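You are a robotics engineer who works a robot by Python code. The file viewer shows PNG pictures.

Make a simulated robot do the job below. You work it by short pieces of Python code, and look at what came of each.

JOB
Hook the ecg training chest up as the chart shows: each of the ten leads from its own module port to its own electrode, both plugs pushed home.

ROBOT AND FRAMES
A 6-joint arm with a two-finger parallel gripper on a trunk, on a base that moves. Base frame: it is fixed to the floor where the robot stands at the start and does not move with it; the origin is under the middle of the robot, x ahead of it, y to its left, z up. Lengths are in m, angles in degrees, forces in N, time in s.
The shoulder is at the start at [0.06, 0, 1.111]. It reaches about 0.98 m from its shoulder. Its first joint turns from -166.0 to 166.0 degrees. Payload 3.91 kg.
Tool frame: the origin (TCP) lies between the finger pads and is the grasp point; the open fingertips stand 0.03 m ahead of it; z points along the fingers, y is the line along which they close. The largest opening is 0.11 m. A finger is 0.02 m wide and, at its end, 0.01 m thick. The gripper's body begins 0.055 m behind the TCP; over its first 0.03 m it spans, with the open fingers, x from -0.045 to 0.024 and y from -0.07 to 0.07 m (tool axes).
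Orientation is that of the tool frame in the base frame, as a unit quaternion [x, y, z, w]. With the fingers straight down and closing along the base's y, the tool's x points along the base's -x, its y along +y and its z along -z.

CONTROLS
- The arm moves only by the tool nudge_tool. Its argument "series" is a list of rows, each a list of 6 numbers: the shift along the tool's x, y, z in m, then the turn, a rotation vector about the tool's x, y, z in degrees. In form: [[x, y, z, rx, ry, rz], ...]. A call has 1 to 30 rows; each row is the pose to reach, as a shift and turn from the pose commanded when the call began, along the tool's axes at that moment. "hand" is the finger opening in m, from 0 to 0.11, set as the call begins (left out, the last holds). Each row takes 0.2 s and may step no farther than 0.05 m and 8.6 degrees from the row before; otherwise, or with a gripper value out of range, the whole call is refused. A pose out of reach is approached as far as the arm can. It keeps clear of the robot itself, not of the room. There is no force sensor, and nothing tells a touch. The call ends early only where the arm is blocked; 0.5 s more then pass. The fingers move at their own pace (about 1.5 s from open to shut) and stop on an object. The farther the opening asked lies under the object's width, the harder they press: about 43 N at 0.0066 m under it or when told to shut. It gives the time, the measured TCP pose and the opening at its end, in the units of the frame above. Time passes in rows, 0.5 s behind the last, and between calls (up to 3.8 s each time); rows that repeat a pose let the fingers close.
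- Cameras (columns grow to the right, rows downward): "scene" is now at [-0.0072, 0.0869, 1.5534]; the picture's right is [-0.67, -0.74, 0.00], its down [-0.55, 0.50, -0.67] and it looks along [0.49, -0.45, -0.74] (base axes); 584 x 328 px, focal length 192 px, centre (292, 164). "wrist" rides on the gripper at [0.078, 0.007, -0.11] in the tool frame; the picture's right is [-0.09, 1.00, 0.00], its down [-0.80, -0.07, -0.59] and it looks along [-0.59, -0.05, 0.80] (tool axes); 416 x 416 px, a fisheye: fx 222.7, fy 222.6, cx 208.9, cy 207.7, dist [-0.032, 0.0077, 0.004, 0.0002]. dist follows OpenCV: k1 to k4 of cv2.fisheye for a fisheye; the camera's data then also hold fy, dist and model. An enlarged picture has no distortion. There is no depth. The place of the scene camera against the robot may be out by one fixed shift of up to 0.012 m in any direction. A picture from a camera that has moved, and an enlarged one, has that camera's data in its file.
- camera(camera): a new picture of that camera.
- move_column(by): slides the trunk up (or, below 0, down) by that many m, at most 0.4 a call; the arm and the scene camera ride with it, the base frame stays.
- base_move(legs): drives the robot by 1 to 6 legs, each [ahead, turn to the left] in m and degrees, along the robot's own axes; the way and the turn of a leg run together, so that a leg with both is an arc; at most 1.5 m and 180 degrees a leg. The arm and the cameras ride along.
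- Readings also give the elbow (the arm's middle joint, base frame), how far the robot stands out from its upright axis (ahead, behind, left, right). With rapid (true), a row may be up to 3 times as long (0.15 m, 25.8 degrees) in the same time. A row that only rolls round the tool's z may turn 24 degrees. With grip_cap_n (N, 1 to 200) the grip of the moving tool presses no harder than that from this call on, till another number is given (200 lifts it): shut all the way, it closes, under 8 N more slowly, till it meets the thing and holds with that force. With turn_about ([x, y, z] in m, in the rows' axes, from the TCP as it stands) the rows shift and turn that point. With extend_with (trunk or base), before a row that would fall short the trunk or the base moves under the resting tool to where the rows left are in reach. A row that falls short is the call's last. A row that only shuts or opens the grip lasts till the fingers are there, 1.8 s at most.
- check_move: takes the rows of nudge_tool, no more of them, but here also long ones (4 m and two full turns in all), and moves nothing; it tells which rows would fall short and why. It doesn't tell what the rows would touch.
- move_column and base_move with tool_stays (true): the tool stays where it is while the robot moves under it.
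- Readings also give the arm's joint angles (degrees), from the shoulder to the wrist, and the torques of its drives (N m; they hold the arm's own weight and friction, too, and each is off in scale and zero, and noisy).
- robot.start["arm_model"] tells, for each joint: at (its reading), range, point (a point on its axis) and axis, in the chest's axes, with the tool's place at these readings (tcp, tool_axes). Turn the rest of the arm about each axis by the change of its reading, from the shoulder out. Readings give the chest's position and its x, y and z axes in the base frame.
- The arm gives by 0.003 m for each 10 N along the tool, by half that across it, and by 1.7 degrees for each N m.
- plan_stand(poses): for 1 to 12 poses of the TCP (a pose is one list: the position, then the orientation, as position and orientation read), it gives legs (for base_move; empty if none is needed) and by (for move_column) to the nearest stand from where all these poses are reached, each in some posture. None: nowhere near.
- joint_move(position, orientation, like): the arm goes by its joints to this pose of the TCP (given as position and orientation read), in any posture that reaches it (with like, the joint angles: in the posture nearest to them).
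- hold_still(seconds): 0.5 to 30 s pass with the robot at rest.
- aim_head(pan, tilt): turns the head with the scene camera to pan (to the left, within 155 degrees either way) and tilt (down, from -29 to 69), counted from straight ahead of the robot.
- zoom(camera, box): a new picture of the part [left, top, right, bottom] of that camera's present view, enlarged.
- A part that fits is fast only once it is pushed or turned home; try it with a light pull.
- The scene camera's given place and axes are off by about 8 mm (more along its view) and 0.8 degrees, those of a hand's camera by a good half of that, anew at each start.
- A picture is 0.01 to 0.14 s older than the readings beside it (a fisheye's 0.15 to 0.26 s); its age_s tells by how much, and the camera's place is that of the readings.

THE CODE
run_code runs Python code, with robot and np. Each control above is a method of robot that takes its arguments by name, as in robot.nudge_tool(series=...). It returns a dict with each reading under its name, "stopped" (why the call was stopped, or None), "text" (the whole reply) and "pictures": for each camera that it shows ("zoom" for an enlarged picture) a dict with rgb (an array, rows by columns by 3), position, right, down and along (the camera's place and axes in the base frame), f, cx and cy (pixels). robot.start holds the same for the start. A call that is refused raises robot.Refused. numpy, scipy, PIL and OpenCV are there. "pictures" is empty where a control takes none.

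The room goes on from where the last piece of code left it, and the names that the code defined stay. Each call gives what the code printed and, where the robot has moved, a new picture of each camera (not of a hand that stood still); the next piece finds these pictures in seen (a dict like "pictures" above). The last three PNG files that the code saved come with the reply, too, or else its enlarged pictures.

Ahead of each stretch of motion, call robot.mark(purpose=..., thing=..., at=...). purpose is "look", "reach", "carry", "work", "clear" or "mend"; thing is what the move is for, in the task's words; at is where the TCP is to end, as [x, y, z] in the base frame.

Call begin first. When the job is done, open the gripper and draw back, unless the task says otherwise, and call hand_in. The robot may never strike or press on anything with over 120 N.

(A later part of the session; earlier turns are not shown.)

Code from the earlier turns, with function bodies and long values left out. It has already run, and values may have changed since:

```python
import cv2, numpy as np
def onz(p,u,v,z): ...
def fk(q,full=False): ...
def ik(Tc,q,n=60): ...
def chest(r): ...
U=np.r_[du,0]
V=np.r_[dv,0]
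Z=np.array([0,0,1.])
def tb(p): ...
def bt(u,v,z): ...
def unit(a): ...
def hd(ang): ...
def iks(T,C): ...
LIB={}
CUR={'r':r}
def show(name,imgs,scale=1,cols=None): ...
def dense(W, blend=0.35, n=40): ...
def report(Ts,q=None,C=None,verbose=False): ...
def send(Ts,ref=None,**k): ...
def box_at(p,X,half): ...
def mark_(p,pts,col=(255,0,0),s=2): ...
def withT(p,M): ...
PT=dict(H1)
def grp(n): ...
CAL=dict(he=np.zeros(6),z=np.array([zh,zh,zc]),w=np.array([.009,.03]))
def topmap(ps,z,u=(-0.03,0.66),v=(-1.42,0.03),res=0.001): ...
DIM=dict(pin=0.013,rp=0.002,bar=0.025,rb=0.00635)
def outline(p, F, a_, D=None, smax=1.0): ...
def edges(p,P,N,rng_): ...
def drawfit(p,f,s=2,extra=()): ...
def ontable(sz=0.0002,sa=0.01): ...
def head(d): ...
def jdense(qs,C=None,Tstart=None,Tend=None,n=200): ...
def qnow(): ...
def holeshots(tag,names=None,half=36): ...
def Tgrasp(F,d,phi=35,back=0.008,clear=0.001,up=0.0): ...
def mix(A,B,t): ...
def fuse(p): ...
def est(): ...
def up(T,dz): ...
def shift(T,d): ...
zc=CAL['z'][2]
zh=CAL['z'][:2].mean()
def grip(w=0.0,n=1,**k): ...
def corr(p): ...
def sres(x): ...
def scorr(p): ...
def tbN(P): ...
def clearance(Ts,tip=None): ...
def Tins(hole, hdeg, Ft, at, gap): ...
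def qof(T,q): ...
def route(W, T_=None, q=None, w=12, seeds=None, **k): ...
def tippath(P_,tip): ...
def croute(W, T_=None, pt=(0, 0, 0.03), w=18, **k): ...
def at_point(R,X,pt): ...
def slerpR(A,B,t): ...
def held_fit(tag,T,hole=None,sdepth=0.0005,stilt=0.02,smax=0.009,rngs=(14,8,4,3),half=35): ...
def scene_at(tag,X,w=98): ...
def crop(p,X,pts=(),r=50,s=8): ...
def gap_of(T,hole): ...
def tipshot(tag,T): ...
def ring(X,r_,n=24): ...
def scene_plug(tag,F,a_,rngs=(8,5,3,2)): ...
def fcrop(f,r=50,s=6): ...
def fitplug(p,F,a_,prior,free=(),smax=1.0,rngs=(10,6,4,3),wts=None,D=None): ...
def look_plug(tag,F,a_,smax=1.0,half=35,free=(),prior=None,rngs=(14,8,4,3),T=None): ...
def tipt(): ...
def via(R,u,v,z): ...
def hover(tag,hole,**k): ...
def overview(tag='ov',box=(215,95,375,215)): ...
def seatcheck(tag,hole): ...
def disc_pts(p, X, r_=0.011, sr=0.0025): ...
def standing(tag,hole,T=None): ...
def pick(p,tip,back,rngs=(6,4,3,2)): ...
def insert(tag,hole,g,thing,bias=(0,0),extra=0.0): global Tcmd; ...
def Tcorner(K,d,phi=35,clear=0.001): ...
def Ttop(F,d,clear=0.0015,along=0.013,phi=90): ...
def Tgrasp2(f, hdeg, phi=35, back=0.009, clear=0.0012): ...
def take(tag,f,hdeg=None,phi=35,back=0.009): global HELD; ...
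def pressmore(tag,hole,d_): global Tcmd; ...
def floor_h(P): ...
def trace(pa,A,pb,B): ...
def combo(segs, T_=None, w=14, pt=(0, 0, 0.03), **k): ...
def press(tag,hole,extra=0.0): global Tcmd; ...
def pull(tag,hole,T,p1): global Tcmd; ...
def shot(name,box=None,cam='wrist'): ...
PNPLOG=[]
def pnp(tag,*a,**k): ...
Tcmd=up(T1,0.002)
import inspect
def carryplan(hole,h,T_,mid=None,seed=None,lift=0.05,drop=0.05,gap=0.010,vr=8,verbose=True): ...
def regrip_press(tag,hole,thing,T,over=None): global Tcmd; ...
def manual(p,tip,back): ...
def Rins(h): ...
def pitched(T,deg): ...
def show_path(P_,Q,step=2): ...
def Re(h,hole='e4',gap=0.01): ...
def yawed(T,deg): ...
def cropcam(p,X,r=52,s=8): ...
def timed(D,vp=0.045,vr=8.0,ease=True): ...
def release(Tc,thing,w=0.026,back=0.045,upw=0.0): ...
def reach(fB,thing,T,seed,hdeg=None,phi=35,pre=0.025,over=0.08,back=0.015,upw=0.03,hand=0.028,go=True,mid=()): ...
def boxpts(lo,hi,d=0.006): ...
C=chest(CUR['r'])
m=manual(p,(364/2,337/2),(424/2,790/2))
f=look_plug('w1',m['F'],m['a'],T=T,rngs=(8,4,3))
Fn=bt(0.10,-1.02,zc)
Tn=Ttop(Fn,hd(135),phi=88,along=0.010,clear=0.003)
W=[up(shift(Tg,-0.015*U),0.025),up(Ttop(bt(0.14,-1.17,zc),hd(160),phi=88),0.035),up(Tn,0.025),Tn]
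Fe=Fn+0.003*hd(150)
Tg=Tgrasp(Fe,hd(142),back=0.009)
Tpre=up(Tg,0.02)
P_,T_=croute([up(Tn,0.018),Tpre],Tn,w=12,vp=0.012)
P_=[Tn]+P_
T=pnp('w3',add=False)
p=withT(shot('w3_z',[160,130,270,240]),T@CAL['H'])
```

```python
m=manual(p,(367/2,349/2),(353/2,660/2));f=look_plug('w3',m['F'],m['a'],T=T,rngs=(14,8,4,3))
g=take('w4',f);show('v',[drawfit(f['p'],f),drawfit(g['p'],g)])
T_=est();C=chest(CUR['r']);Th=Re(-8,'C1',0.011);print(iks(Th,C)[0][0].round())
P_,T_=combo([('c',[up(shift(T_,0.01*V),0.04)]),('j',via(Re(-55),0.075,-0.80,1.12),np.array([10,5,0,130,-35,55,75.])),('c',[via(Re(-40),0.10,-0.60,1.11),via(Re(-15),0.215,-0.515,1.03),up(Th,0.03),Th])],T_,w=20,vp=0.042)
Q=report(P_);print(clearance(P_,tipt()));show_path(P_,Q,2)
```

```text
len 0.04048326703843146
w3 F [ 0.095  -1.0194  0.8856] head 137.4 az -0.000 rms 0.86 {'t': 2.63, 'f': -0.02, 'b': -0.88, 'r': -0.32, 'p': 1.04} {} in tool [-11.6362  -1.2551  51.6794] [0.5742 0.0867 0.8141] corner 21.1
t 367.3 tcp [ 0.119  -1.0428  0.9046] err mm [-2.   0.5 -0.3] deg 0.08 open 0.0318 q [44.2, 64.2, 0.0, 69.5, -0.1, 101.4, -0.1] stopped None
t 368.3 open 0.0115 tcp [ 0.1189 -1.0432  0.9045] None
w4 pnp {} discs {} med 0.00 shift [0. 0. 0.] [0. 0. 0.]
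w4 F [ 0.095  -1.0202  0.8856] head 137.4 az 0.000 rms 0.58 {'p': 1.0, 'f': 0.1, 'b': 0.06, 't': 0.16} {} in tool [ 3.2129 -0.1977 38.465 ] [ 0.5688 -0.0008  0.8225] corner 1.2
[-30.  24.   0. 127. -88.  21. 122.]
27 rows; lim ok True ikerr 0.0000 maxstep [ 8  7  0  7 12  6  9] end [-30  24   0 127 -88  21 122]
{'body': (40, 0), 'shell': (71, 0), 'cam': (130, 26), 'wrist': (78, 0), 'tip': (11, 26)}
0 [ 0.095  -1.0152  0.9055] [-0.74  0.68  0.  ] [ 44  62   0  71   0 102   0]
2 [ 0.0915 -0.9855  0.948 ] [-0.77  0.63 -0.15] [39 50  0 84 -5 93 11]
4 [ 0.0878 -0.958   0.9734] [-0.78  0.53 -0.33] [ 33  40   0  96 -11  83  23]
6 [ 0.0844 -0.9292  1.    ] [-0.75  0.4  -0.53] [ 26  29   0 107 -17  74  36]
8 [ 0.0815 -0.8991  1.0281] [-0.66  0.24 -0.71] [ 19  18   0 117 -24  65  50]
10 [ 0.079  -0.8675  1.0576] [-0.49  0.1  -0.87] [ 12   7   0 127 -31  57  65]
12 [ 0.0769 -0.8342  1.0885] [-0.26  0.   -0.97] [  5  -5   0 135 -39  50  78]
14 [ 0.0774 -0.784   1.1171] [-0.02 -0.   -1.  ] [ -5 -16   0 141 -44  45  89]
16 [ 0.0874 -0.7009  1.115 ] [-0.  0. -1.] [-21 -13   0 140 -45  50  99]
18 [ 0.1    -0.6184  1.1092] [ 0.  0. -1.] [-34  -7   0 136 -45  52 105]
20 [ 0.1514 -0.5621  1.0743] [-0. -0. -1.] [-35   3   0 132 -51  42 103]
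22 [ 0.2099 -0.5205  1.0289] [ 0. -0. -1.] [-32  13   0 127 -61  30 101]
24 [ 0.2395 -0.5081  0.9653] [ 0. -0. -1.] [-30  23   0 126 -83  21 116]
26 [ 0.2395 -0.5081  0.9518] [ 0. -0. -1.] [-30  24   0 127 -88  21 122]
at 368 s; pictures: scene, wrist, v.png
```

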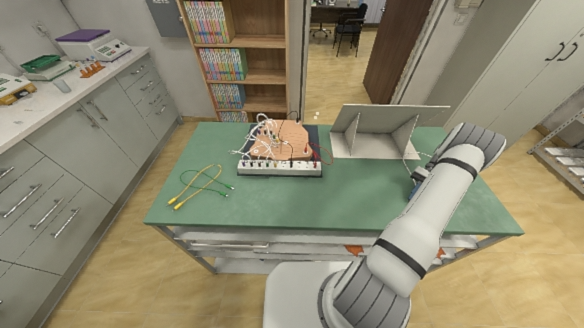

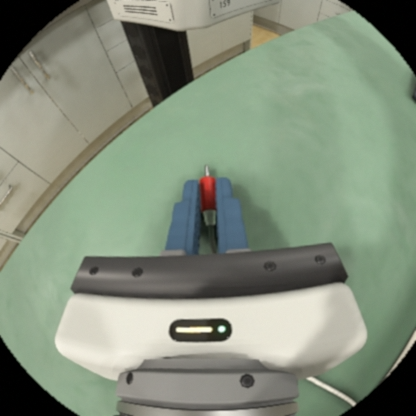

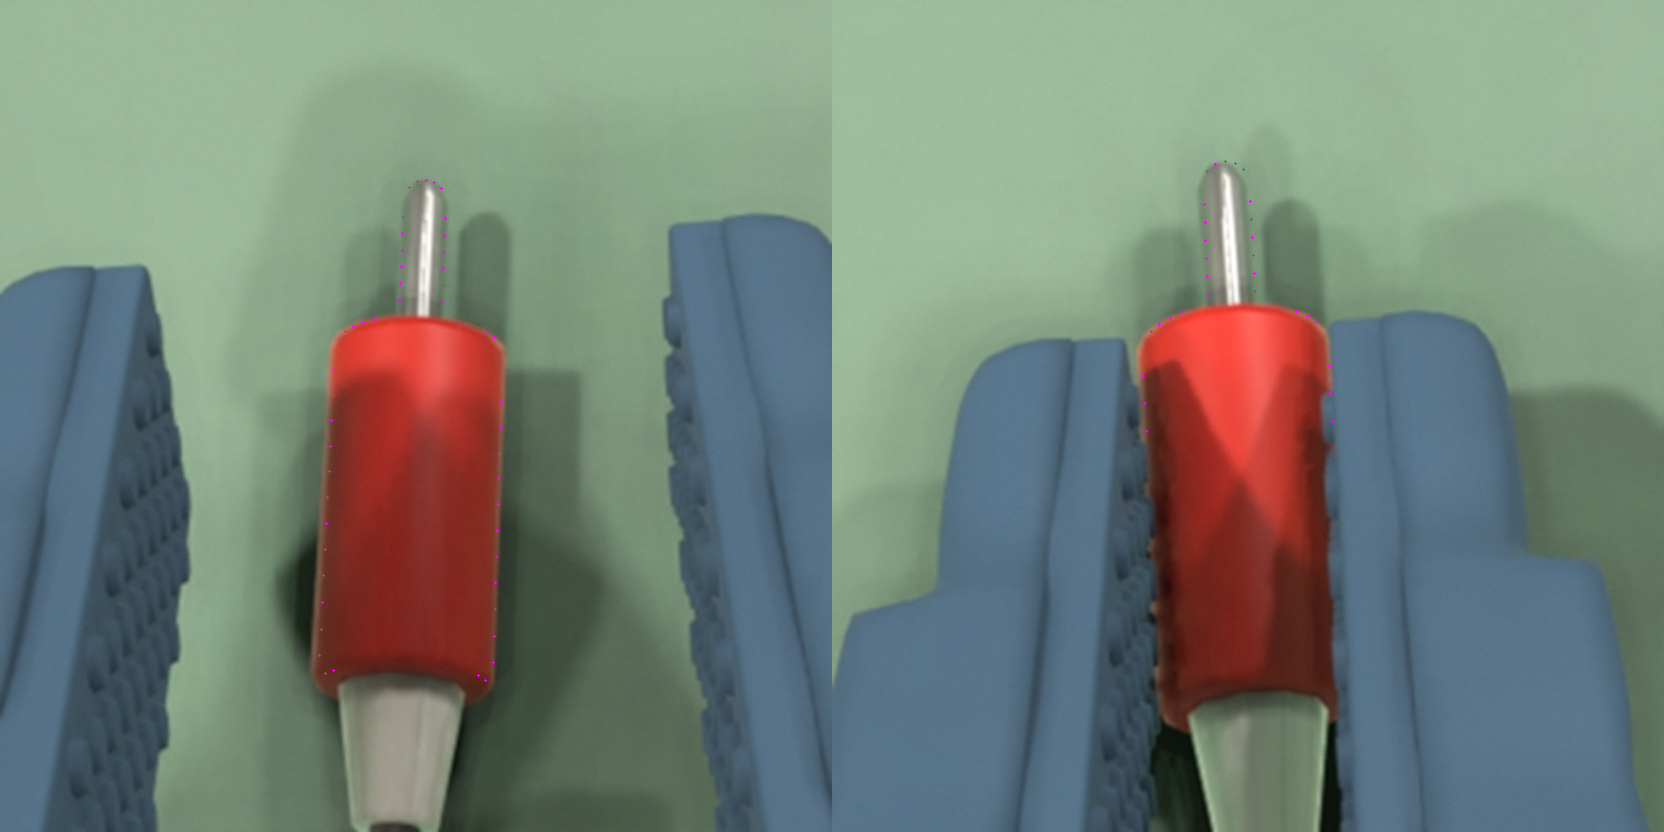

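```python
P_,T_=combo([('c',[up(shift(T_,0.01*V),0.04)]),('j',via(Re(-55),0.092,-0.80,1.13),np.array([10,5,0,130,-35,55,75.])),('c',[via(Re(-40),0.11,-0.60,1.115),via(Re(-15),0.215,-0.515,1.03),up(Th,0.03),Th])],T_,w=20,vp=0.042)
Q=report(P_)
robot.mark(purpose='carry',thing='C1 lead (white, red plugs): plug to module port C1',at=Th[:3,3].tolist())
send(P_,T_);g=hover('w5','C1');ov=overview('ov',(300,120,470,235));
```

```text
27 rows; lim ok True ikerr 0.0000 maxstep [ 8  7  0  7 12  6  9] end [-30  24   0 127 -88  21 122]
t 374.0 tcp [ 0.222  -0.5037  0.9853] err mm [1.5 1.6 0.1] deg 0.48 open 0.0115 q [-29.7, 24.7, 0.0, 126.2, -87.6, 21.4, 121.5] stopped None
w5 pnp {'F': 1.0, 'C1': 1.5, 'eL': 0.9} discs {'eL': 25, 'eR': 22} med 0.50 shift [ 0.4 -0.4  0.7] [ 0.24 -0.02  0.06]
w5 in tool [ 3.159  -0.53   38.5825] [ 0.5744 -0.0052  0.8186] was [ 3.2129 -0.1977 38.465 ] rms 1.40 {'p': -0.43, 'f': 0.06, 'b': 0.68, 't': -0.68}
   tip - hole mm (u,v,z) [1.51 0.5  9.32] lean deg (u,v) [-0.3 -0.5]
at 375 s; pictures: scene, wrist, v.png, v2.png
```

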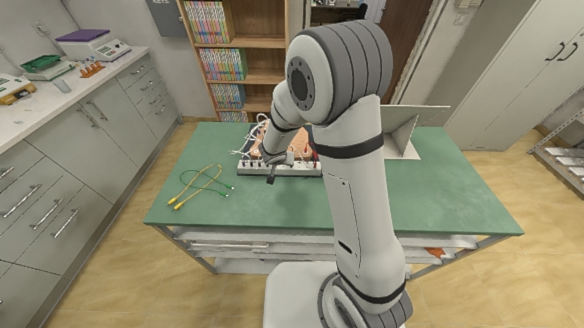

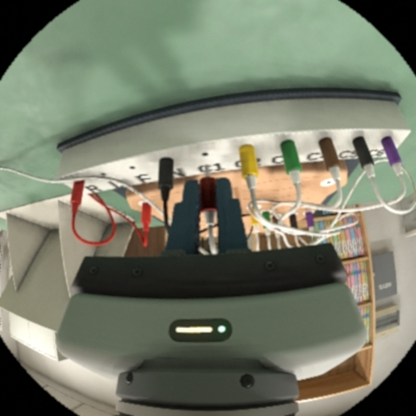

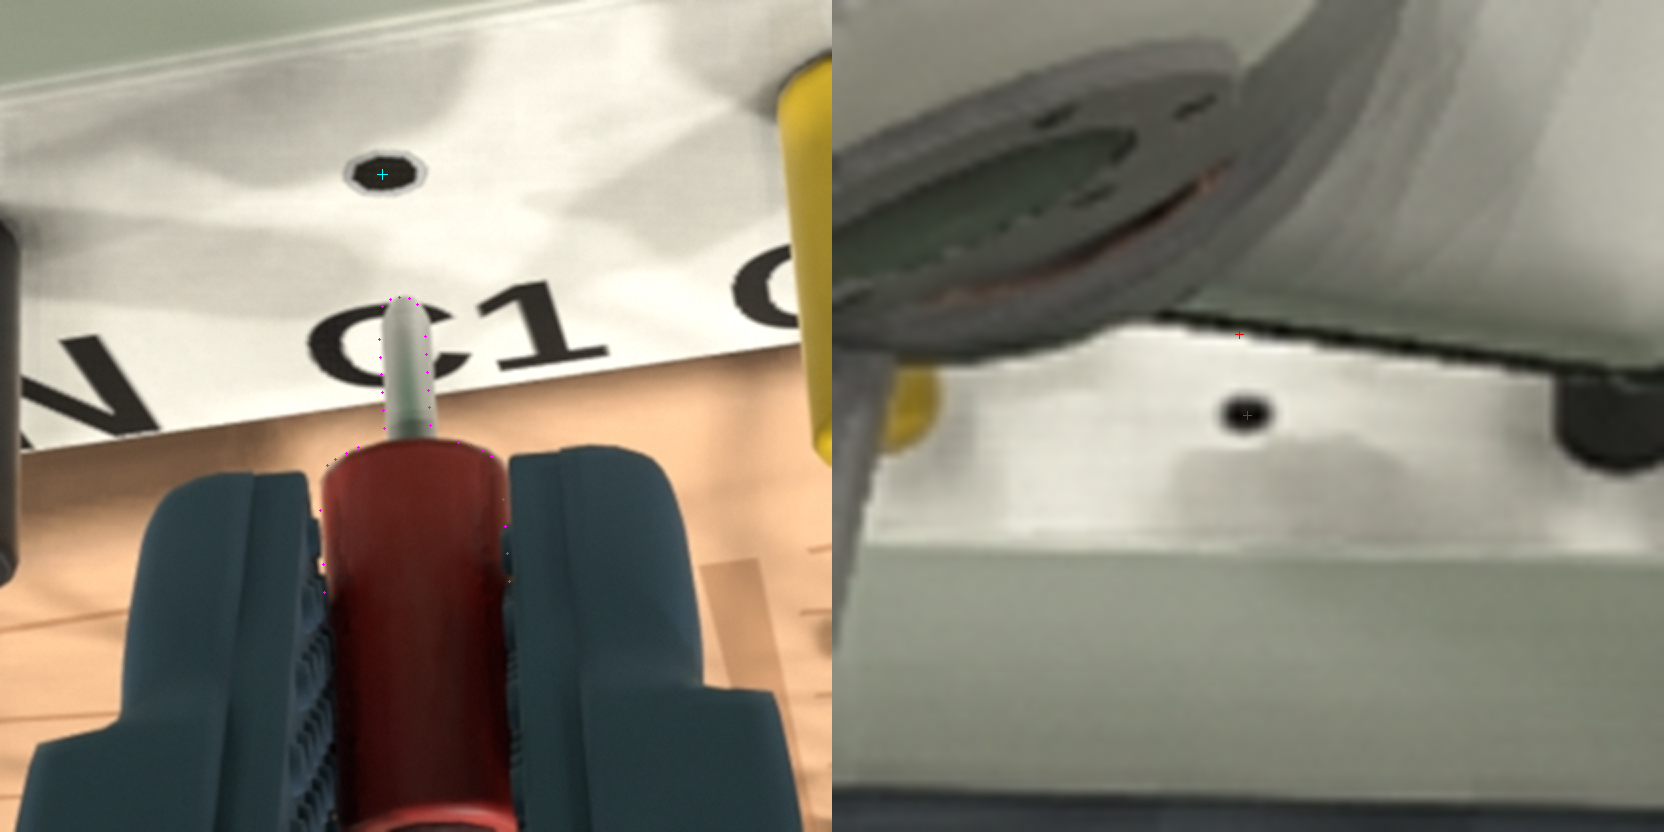

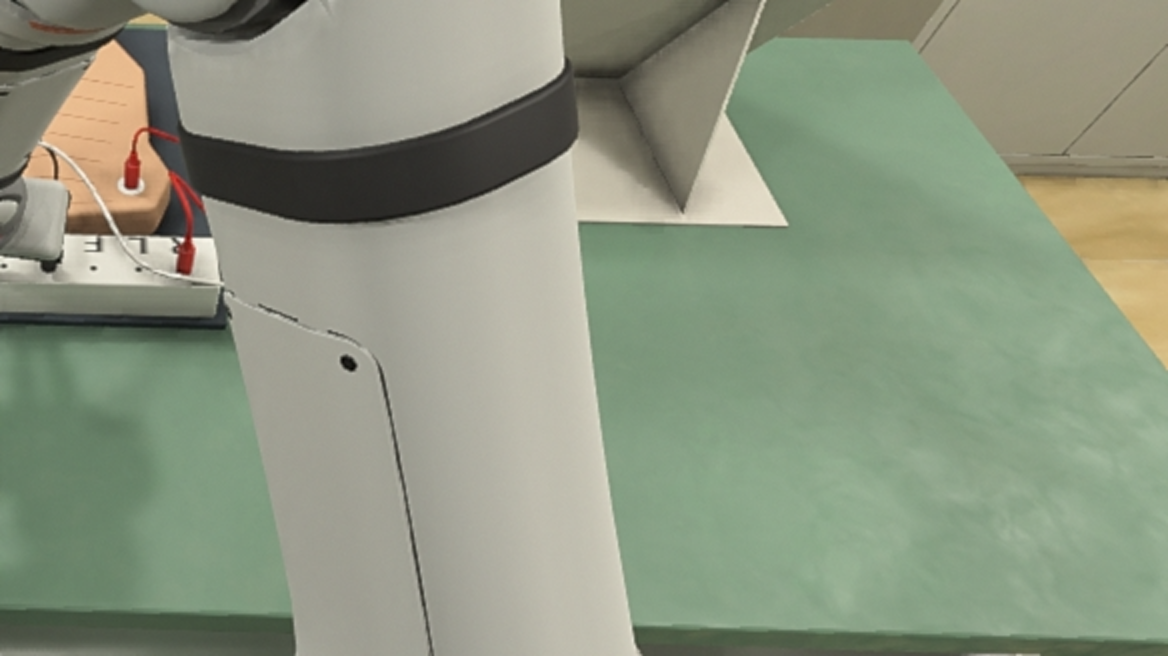

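```python
def barrel_obs(tag,T,hole):
    M=T@CAL['H'];p=withT(shot(tag+'_s'+hole,box_at(withT(LIB[tag],M),PT[hole]+0.013*Z,35)),M);X=PT[hole]
    vw=unit((X-M[:3,3])*[1,1,0]);pr=lambda F,a_:np.r_[(F-X)@vw/0.0001,a_[:2]/0.003]
    f=fitplug(p,X+0.0002*Z,-Z,pr,rngs=(10,6,3),wts=dict(b=1,p=0,f=.8,r=.1,t=0));f['p']=p
    return f
T=g['T'];fs=[]
for h_ in ('R','N','C2','C3','C4','C5'):
    f=barrel_obs('w5',T,h_);fs.append(f);print(h_,np.round(1000*(tb(f['F'])-tb(PT[h_])),2),'rms %.2f'%f['rms'])
show('v',[drawfit(f['p'],f,s=1) for f in fs],1.2,3)
```

```text
R [0.09 0.11 0.93] rms 0.57
N [ 0.07  0.21 -0.08] rms 0.65
C2 [-0.04  0.15 -0.62] rms 0.53
C3 [-0.1   0.31 -0.22] rms 0.77
C4 [-0.1   0.18 -0.14] rms 0.77
C5 [-0.12  0.14 -0.04] rms 0.56
at 375 s; pictures: v.png
```

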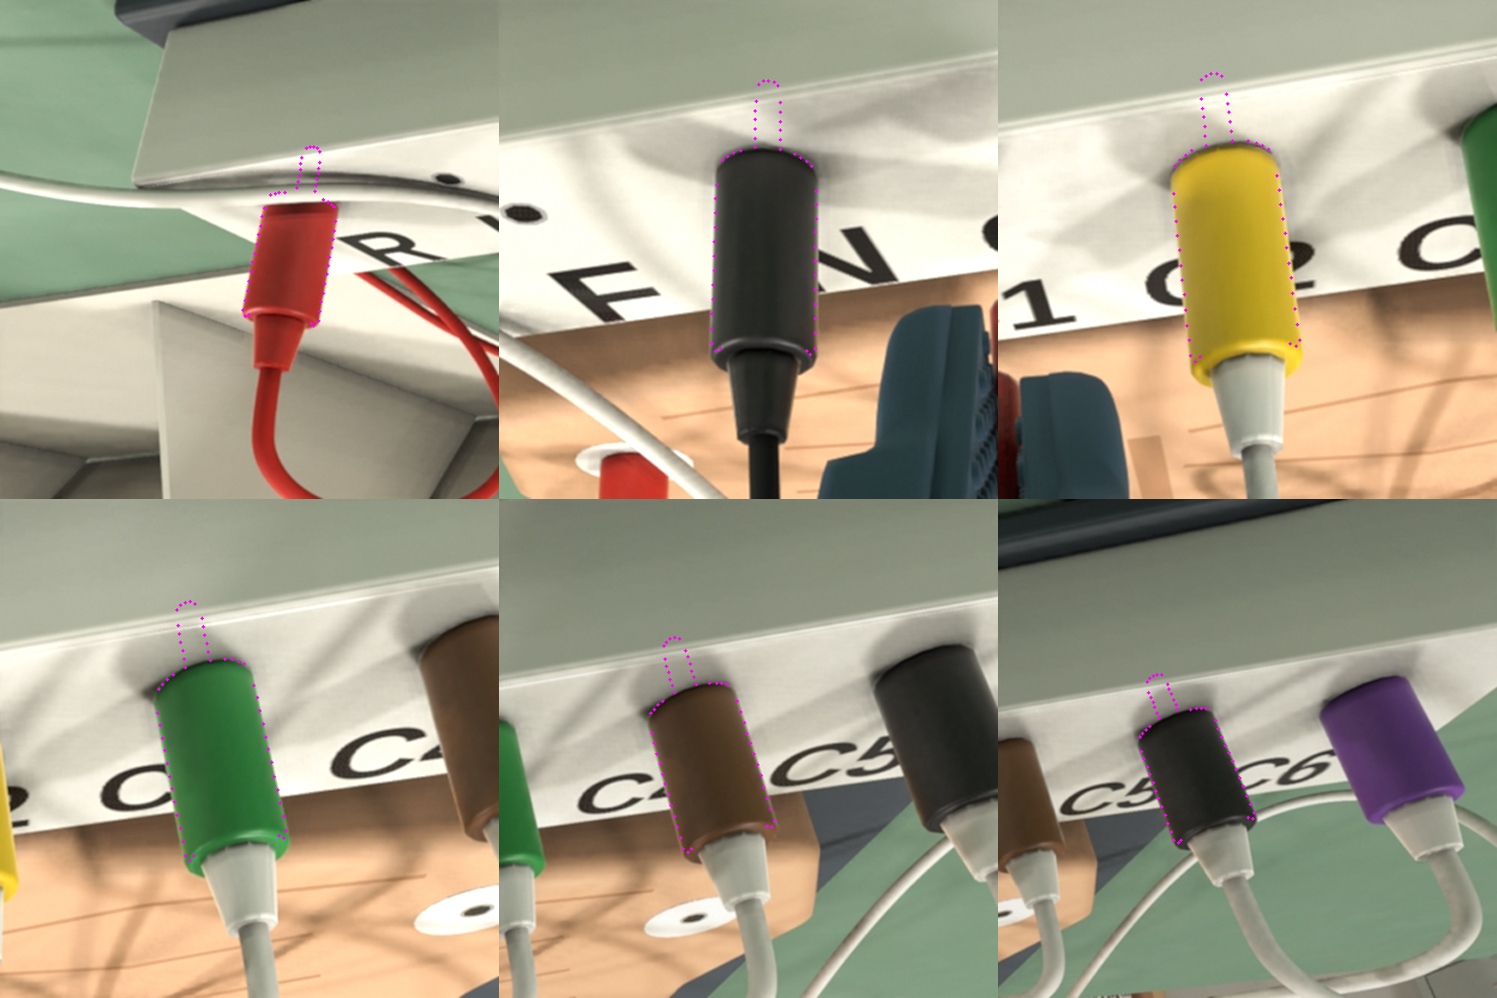

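```python
T=insert('w6','C1',g,'C1 lead (white, red plugs): plug in module port C1')
```

```text
t 376.2 tcp [ 0.2201 -0.5064  0.9696] err mm [-0.4 -1.9  2.3] deg 0.59 open 0.0115 q [-29.4, 26.5, 0.0, 127.0, -94.8, 20.9, 129.0] stopped None
w6a pnp {'F': 1.6} discs {'eL': 14, 'eR': 22} med 0.58 shift [-1.   0.3 -2.2] [ 0.07 -0.2   0.09]
   short of cmd mm [-0.3 -1.1  3.4] front - hole [-0.18 -0.7  10.31] tq [4.73, -14.34, 0.13, -3.18, -0.15, 1.79, -0.13]
t 377.3 tcp [ 0.2199 -0.5058  0.9615] err mm [-0.5 -1.3 12.5] deg 1.60 open 0.0115 q [-29.8, 28.0, 0.0, 127.6, -103.2, 22.3, 137.6] stopped None
w6b pnp {'F': 0.3} discs {'eL': 21, 'eR': 26} med 0.37 shift [ 1.6 -0.   0.6] [-0.02  0.15 -0.06]
   short of cmd mm [-1.6 -0.8 10.7] front - hole [-0.65 -0.38 -0.19] tq [4.21, -1.0, 0.04, 5.82, 1.03, -1.39, -0.07]
t 378.1 tcp [ 0.2204 -0.5057  0.9615] err mm [-0.  -1.3 -1.2] deg 0.72 open 0.0115 q [-29.5, 27.4, 0.0, 127.2, -98.2, 21.2, 132.4] stopped None
w6c pnp {'F': 0.7, 'eL': 0.2} discs {'eL': 23, 'eR': 23} med 0.47 shift [ 1.4 -0.4 -0.2] [ 0.1  -0.07  0.01]
   short of cmd mm [-0.6 -1.  -2.4] front - hole [-0.36 -0.52 -0.  ] tq [3.91, -15.57, 0.23, -3.61, -0.12, 1.32, -0.1]
at 378 s; pictures: scene, wrist, v.png
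```

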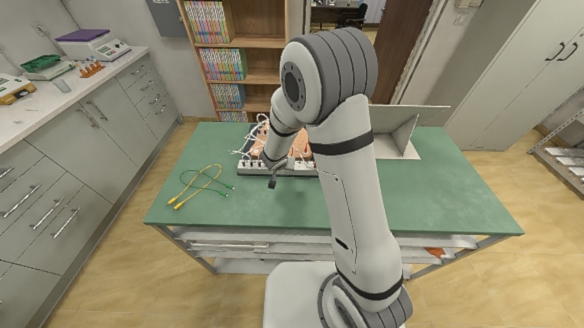

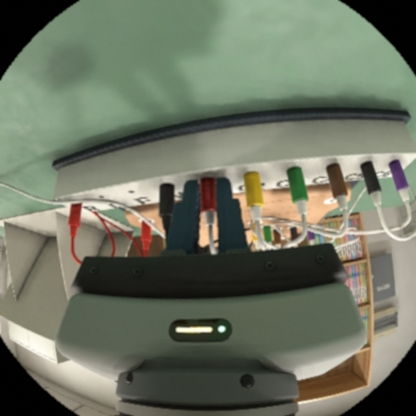

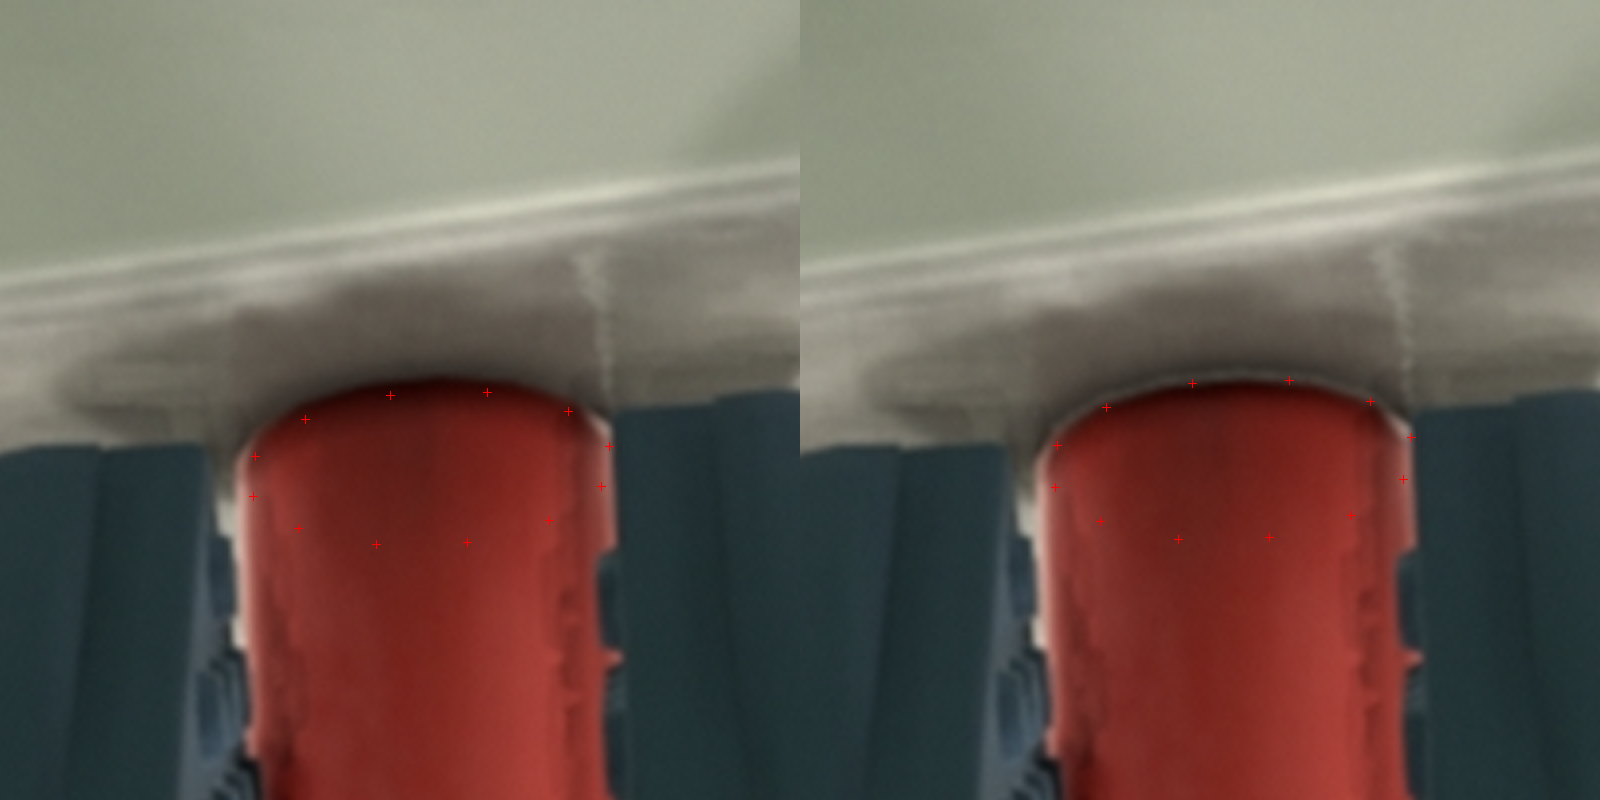

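```python
Tr=release(Tcmd,'C1 lead: module plug',w=0.018,back=0.05)
T=pnp('w7',add=False)
fs=[standing('w7',h_,T) for h_ in ('C1','C2','N')]
show('v2',[crop(x['p'],PT[h_]+0.004*Z,ring(PT[h_],DIM['rb'],12),90,3) for x,h_ in zip(fs,('C1','C2','N'))])
p=withT(shot('w7_e',[0,120,100,220]),T@CAL['H']);show('v',[p],2)
```

```text
t 379.6 tcp [ 0.1914 -0.5016  1.003 ] err mm [-0.9 -1.5 -0.8] deg 0.58 open 0.0183 q [-32.3, 20.1, 0.0, 130.1, -84.5, 22.7, 120.2] stopped None
w7 pnp {'F': 0.5, 'eL': 0.7} discs {} med 0.00 shift [-0.3 -1.4  2.8] [ 0.05 -0.02  0.2 ]
C1 front mm [-0.15 -0.61  0.13] rear z 25.88 lean [0.2 0.5]
C2 front mm [-0.04 -0.85 -0.15] rear z 25.92 lean [0.1 0.2]
N front mm [-0.11 -0.23  0.2 ] rear z 26.49 lean [0. 0.]
at 380 s; pictures: scene, wrist, v2.png, v.png
```

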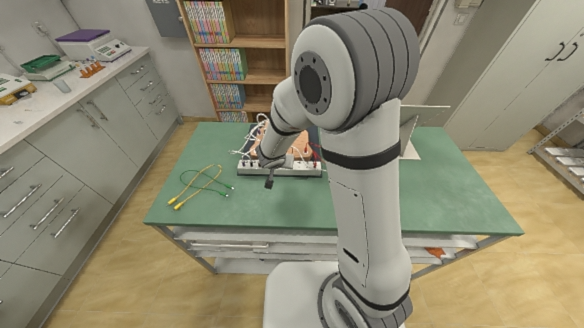

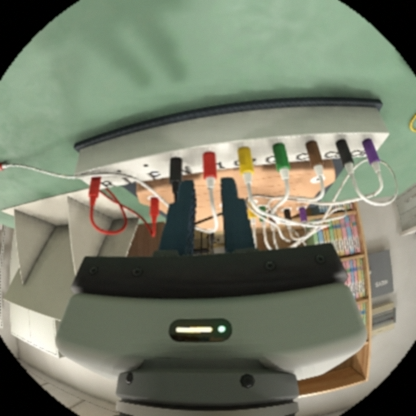

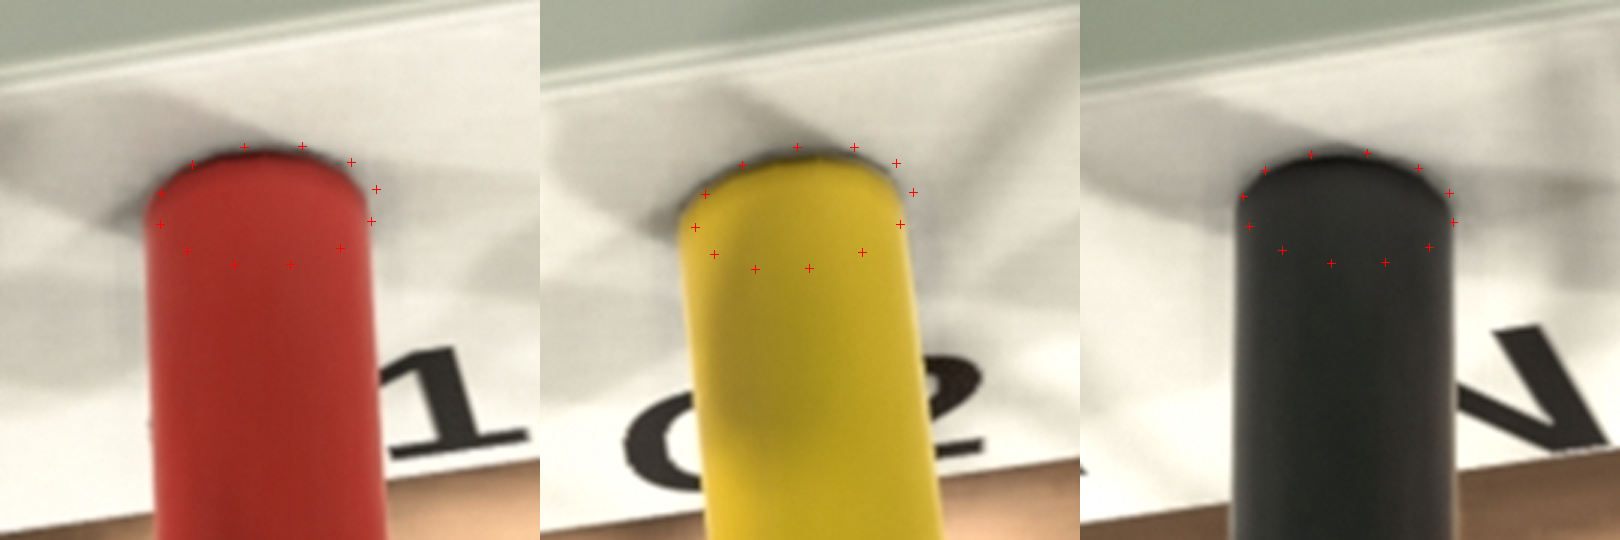

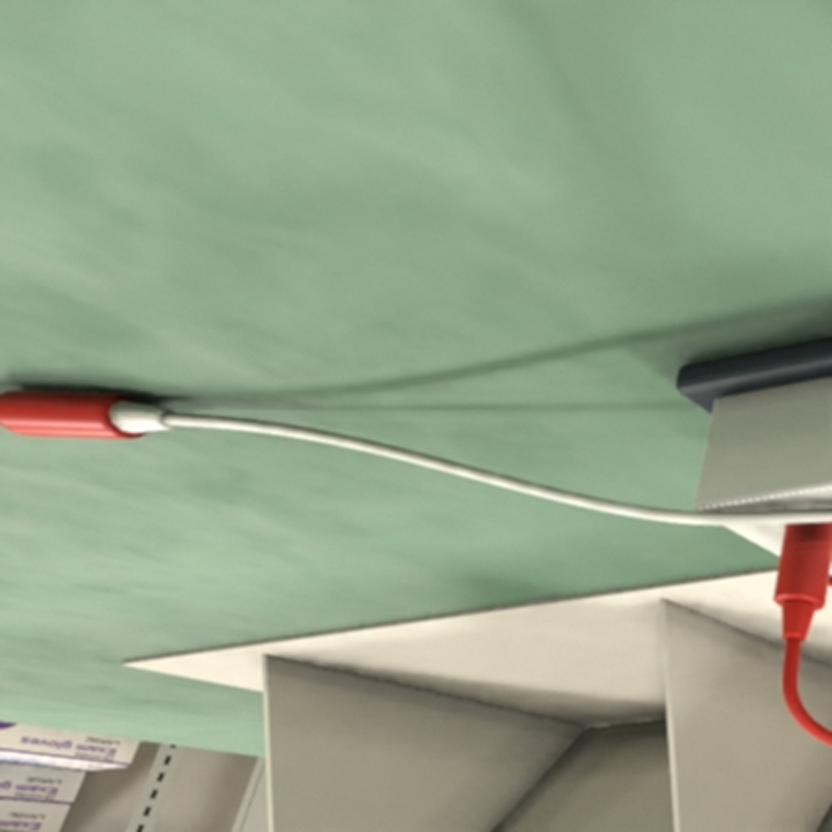

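```python
Xr=onz(p,125/2,417/2,zc);Xs=onz(p,166/2,420/2,zc);Xf=onz(p,8/2,410/2,zc);print(tb(Xr),tb(Xs),tb(Xf),head(Xf-Xs),np.linalg.norm(Xf-Xr))
fB=dict(F=Xr+0.026*unit(Xf-Xs),a=unit(Xf-Xs))
for hh,phi in [(head(fB['a']),35),(-110,35),(-105,35),(head(fB['a']),45)]:
    Tg=Tgrasp2(fB,hh,phi);print(hh,phi,clearance([Tg]),iks(Tg,C)[0][0].round())
```

```text
[ 0.1886 -0.8418  0.8856] [ 0.1926 -0.8333  0.8856] [ 0.1778 -0.8664  0.8856] -114.00645975876449 0.02685408812415613
-114.00645975876449 35 {'body': (20, 0), 'shell': (51, 0), 'cam': (146, 0), 'wrist': (6, 0)} [ -1.  49.   0. 107. -52.  68. -23.]
-110 35 {'body': (20, 0), 'shell': (51, 0), 'cam': (146, 0), 'wrist': (37, 0)} [ -2.  48.   0. 110. -56.  66. -22.]
-105 35 {'body': (20, 0), 'shell': (51, 0), 'cam': (146, 0), 'wrist': (43, 0)} [ -2.  47.   0. 113. -60.  64. -22.]
-114.00645975876449 45 {'body': (35, 0), 'shell': (69, 0), 'cam': (154, 0), 'wrist': (63, 0)} [  2.  44.   0. 111. -49.  59. -27.]
at 380 s; pictures: none, as the robot has not moved
```

```python
am=robot.start['arm_model'];print(am['point'],am['axis'],am['tcp'],am['tool_axes'],am['at'])
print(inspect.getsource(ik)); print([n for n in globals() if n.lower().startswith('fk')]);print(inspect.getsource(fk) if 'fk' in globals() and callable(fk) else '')
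sp=scene_at('Sw',(T@[0,0,-0.17,1])[:3],w=110)
pts=[(T@[0,0,z_,1])[:3] for z_ in (-0.055,-0.11,-0.15,-0.205)]
show('v',[mark_(sp,pts,s=2)])
```

```text
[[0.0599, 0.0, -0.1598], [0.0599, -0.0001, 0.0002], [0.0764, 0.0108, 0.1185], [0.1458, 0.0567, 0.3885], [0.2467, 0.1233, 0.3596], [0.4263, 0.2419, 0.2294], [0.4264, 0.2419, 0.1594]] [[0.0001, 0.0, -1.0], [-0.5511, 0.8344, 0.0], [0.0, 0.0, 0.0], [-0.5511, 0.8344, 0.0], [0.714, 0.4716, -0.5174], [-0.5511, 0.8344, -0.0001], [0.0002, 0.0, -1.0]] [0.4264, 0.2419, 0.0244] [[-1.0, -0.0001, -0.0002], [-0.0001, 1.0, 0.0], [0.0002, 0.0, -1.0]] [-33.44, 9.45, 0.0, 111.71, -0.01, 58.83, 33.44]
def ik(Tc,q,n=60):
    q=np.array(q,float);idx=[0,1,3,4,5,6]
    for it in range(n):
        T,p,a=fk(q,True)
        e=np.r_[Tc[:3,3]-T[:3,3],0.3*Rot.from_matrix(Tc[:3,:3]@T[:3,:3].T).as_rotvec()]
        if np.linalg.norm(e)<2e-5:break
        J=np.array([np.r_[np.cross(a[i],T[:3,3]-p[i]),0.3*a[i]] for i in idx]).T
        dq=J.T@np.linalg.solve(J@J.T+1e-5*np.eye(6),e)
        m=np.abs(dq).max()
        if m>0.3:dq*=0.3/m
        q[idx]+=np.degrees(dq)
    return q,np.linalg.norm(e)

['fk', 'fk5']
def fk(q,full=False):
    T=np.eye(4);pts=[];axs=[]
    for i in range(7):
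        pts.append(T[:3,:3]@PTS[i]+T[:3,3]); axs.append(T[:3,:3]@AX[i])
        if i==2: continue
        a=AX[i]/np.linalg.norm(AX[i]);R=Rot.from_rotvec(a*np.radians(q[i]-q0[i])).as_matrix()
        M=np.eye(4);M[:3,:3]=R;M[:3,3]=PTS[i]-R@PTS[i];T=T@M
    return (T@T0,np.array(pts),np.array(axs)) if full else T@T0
at 380 s; pictures: v.png
```

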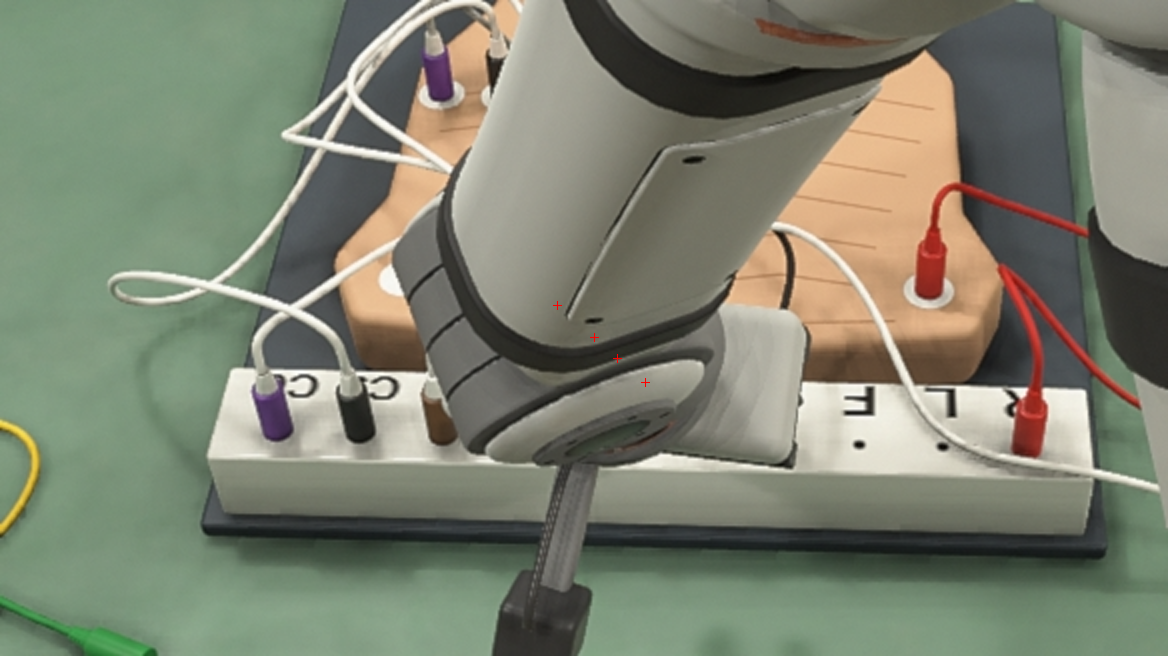

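```python
def cyl(c,a_,r,h0,h1,n=36,m=10):
    a_=unit(a_);x=unit(np.cross(a_,[0.3,0.5,0.8]));y=np.cross(a_,x)
    return np.array([c+a_*h+rr*(np.cos(t)*x+np.sin(t)*y) for h in np.linspace(h0,h1,m) for t in np.linspace(0,2*np.pi,n,endpoint=False) for rr in ([r] if h0<h<h1 else [r,r*.6,r*.2])])
def wristpts(T,q):
    Cc=chest(CUR['r']);_,pp,aa=fk(qof(T,q),True);c=(T@[0,0,-0.205,1])[:3]
    return np.vstack([cyl(c,Cc[:3,:3]@aa[5],0.040,-0.047,0.047),cyl(c,T[:3,2],0.045,0.03,0.10),cyl(c,Cc[:3,:3]@aa[4],0.045,-0.12,-0.02)])
def gap_to(P,hole,top=0.037):
    X=PT[hole];d=P-X;d[:,2]=np.maximum(d[:,2]-top,0);return np.linalg.norm(d,axis=1).min()
Xw=wristpts(T,qnow());show('v',[mark_(sp,Xw[:500:3],s=2)])
for hh,phi in [(-114,35),(-105,35),(-114,38),(-108,38),(-114,40),(-114,45)]:
    Tg=Tgrasp2(fB,hh,phi);P=wristpts(Tg,iks(Tg,C)[0][0]);print(hh,phi,'gap to R top %.3f'%gap_to(P,'R'),'eR %.3f'%gap_to(P,'eR'),'lowest %.3f'%(P[:,2].min()-zh))
```

```text
-114 35 gap to R top 0.011 eR 0.075 lowest 0.001
-105 35 gap to R top 0.019 eR 0.083 lowest 0.001
-114 38 gap to R top 0.021 eR 0.085 lowest 0.008
-108 38 gap to R top 0.025 eR 0.093 lowest 0.008
-114 40 gap to R top 0.029 eR 0.092 lowest 0.013
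-114 45 gap to R top 0.047 eR 0.109 lowest 0.023
at 380 s; pictures: v.png
```

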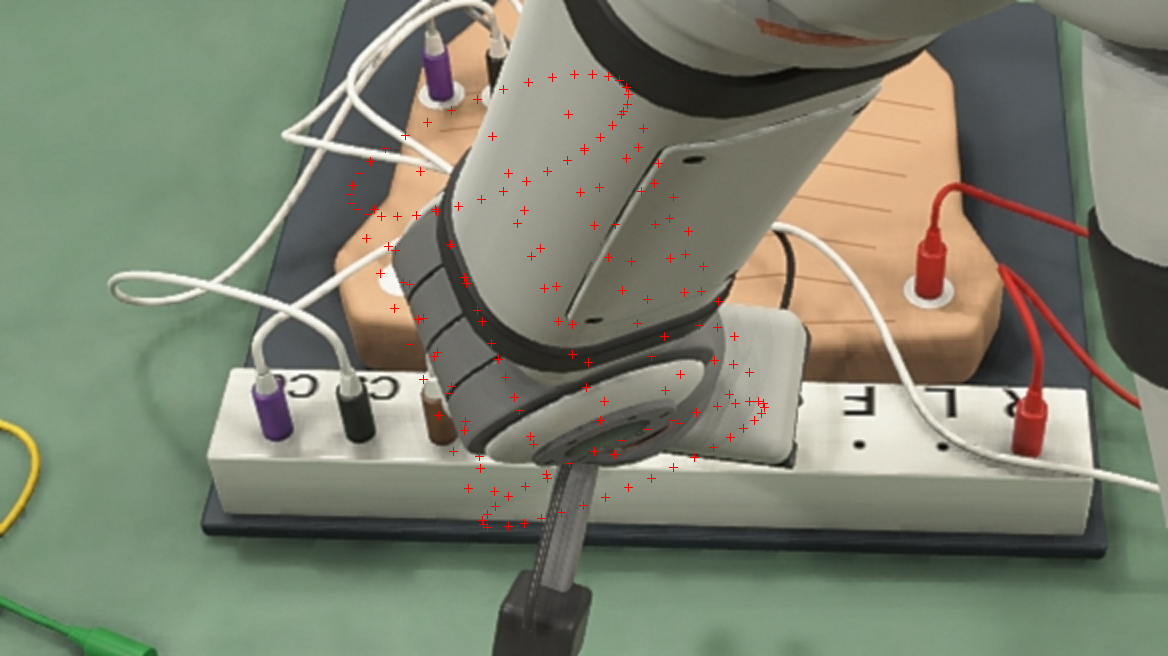

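```python
qb=iks(Tgrasp2(fB,-109,38),C)[0][0]
P_,Q=reach(fB,'C1 lead (white, red plugs): electrode plug',T,qb,hdeg=-109,phi=38,pre=0.027,over=0.08,back=0.015,upw=0.025,hand=0.032)
T=pnp('w8',add=False);p=withT(shot('w8_z',[150,130,280,260]),T@CAL['H']);show('v',[mark_(p,[fB['F']],s=2)]);ov=overview('ov',(255,95,375,200));
```

```text
20 rows; lim ok True ikerr 0.0000 maxstep [ 3  5  0  2  7  4 14] end [ -1  43   0 112 -55  64 -26]
{'body': (52, 19), 'shell': (84, 19), 'cam': (166, 0), 'wrist': (74, 19), 'tip': (35, 19)}
t 384.0 tcp [ 0.189  -0.8351  0.934 ] err mm [-1.4 -1.2  1.2] deg 0.28 open 0.0327 q [-0.9, 42.5, 0.0, 112.4, -54.6, 64.2, -26.3] stopped None
w8 pnp {} discs {} med 0.00 shift [0. 0. 0.] [0. 0. 0.]
at 384 s; pictures: scene, wrist, v.png, v2.png
```

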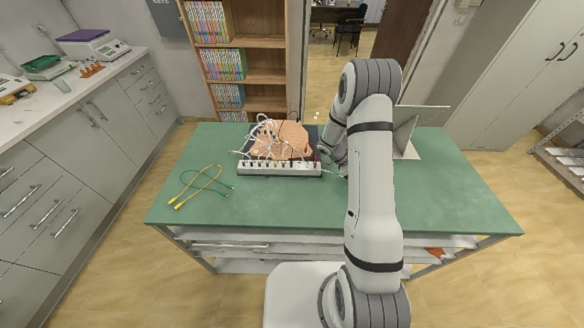

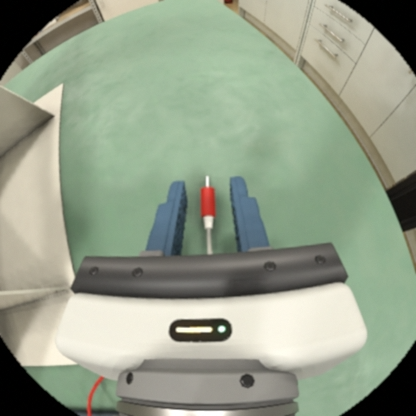

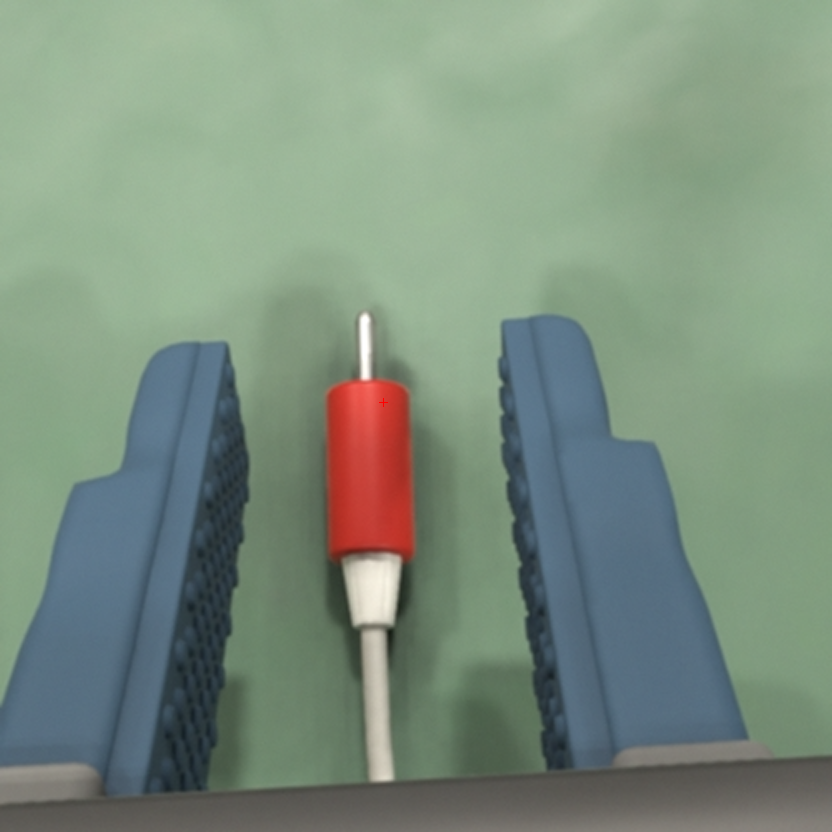

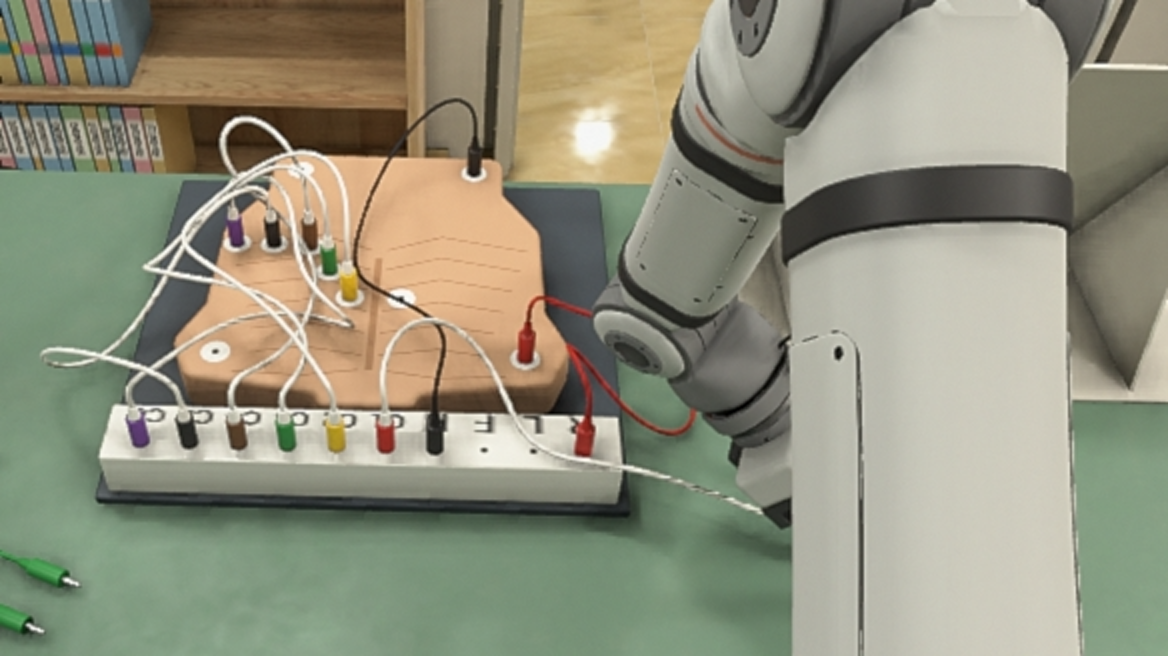

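```python
m=manual(p,(365/2,310/2),(372/2,556/2));f=look_plug('w8',m['F'],m['a'],T=T,rngs=(14,8,4,3))
g=take('w9',f,hdeg=max(head(f['a']),-110),phi=38,back=0.008);show('v',[drawfit(f['p'],f),drawfit(g['p'],g)])
Ty=[x for x in PNPLOG if x[0]=='y11'][-1][1];wY=withT(LIB['y11'],Ty@CAL['H'])
se=scene_at('Se1',PT['e1']);show('v2',[mark_(se,[PT['e1']],s=2),],1);show('v3',[mark_(wY,[PT['e1']],s=4)[200:900,100:1000]])
```

```text
len 0.03929923272141694
w8 F [ 0.1797 -0.8677  0.8856] head -110.4 az -0.000 rms 0.84 {'t': 2.83, 'f': 0.03, 'b': -0.8, 'r': 0.39, 'p': 2.85} {} in tool [-17.1133  -2.1217  57.878 ] [0.6143 0.0276 0.7886] corner 30.1
t 385.4 tcp [ 0.1924 -0.8344  0.9064] err mm [0.5 0.4 0.6] deg 0.24 open 0.0325 q [-0.7, 46.4, 0.0, 110.6, -55.1, 63.0, -23.6] stopped None
t 386.4 open 0.0111 tcp [ 0.1919 -0.8341  0.9064] None
w9 pnp {} discs {} med 0.00 shift [0. 0. 0.] [0. 0. 0.]
w9 F [ 0.1801 -0.8685  0.8856] head -109.9 az -0.000 rms 0.36 {'p': -0.35, 'f': 0.0, 'b': -0.24, 't': 0.78} {} in tool [ 5.94   -0.2751 41.0326] [ 0.6151 -0.0001  0.7885] corner 1.5
at 386 s; pictures: scene, wrist, v.png, v2.png, v3.png
```

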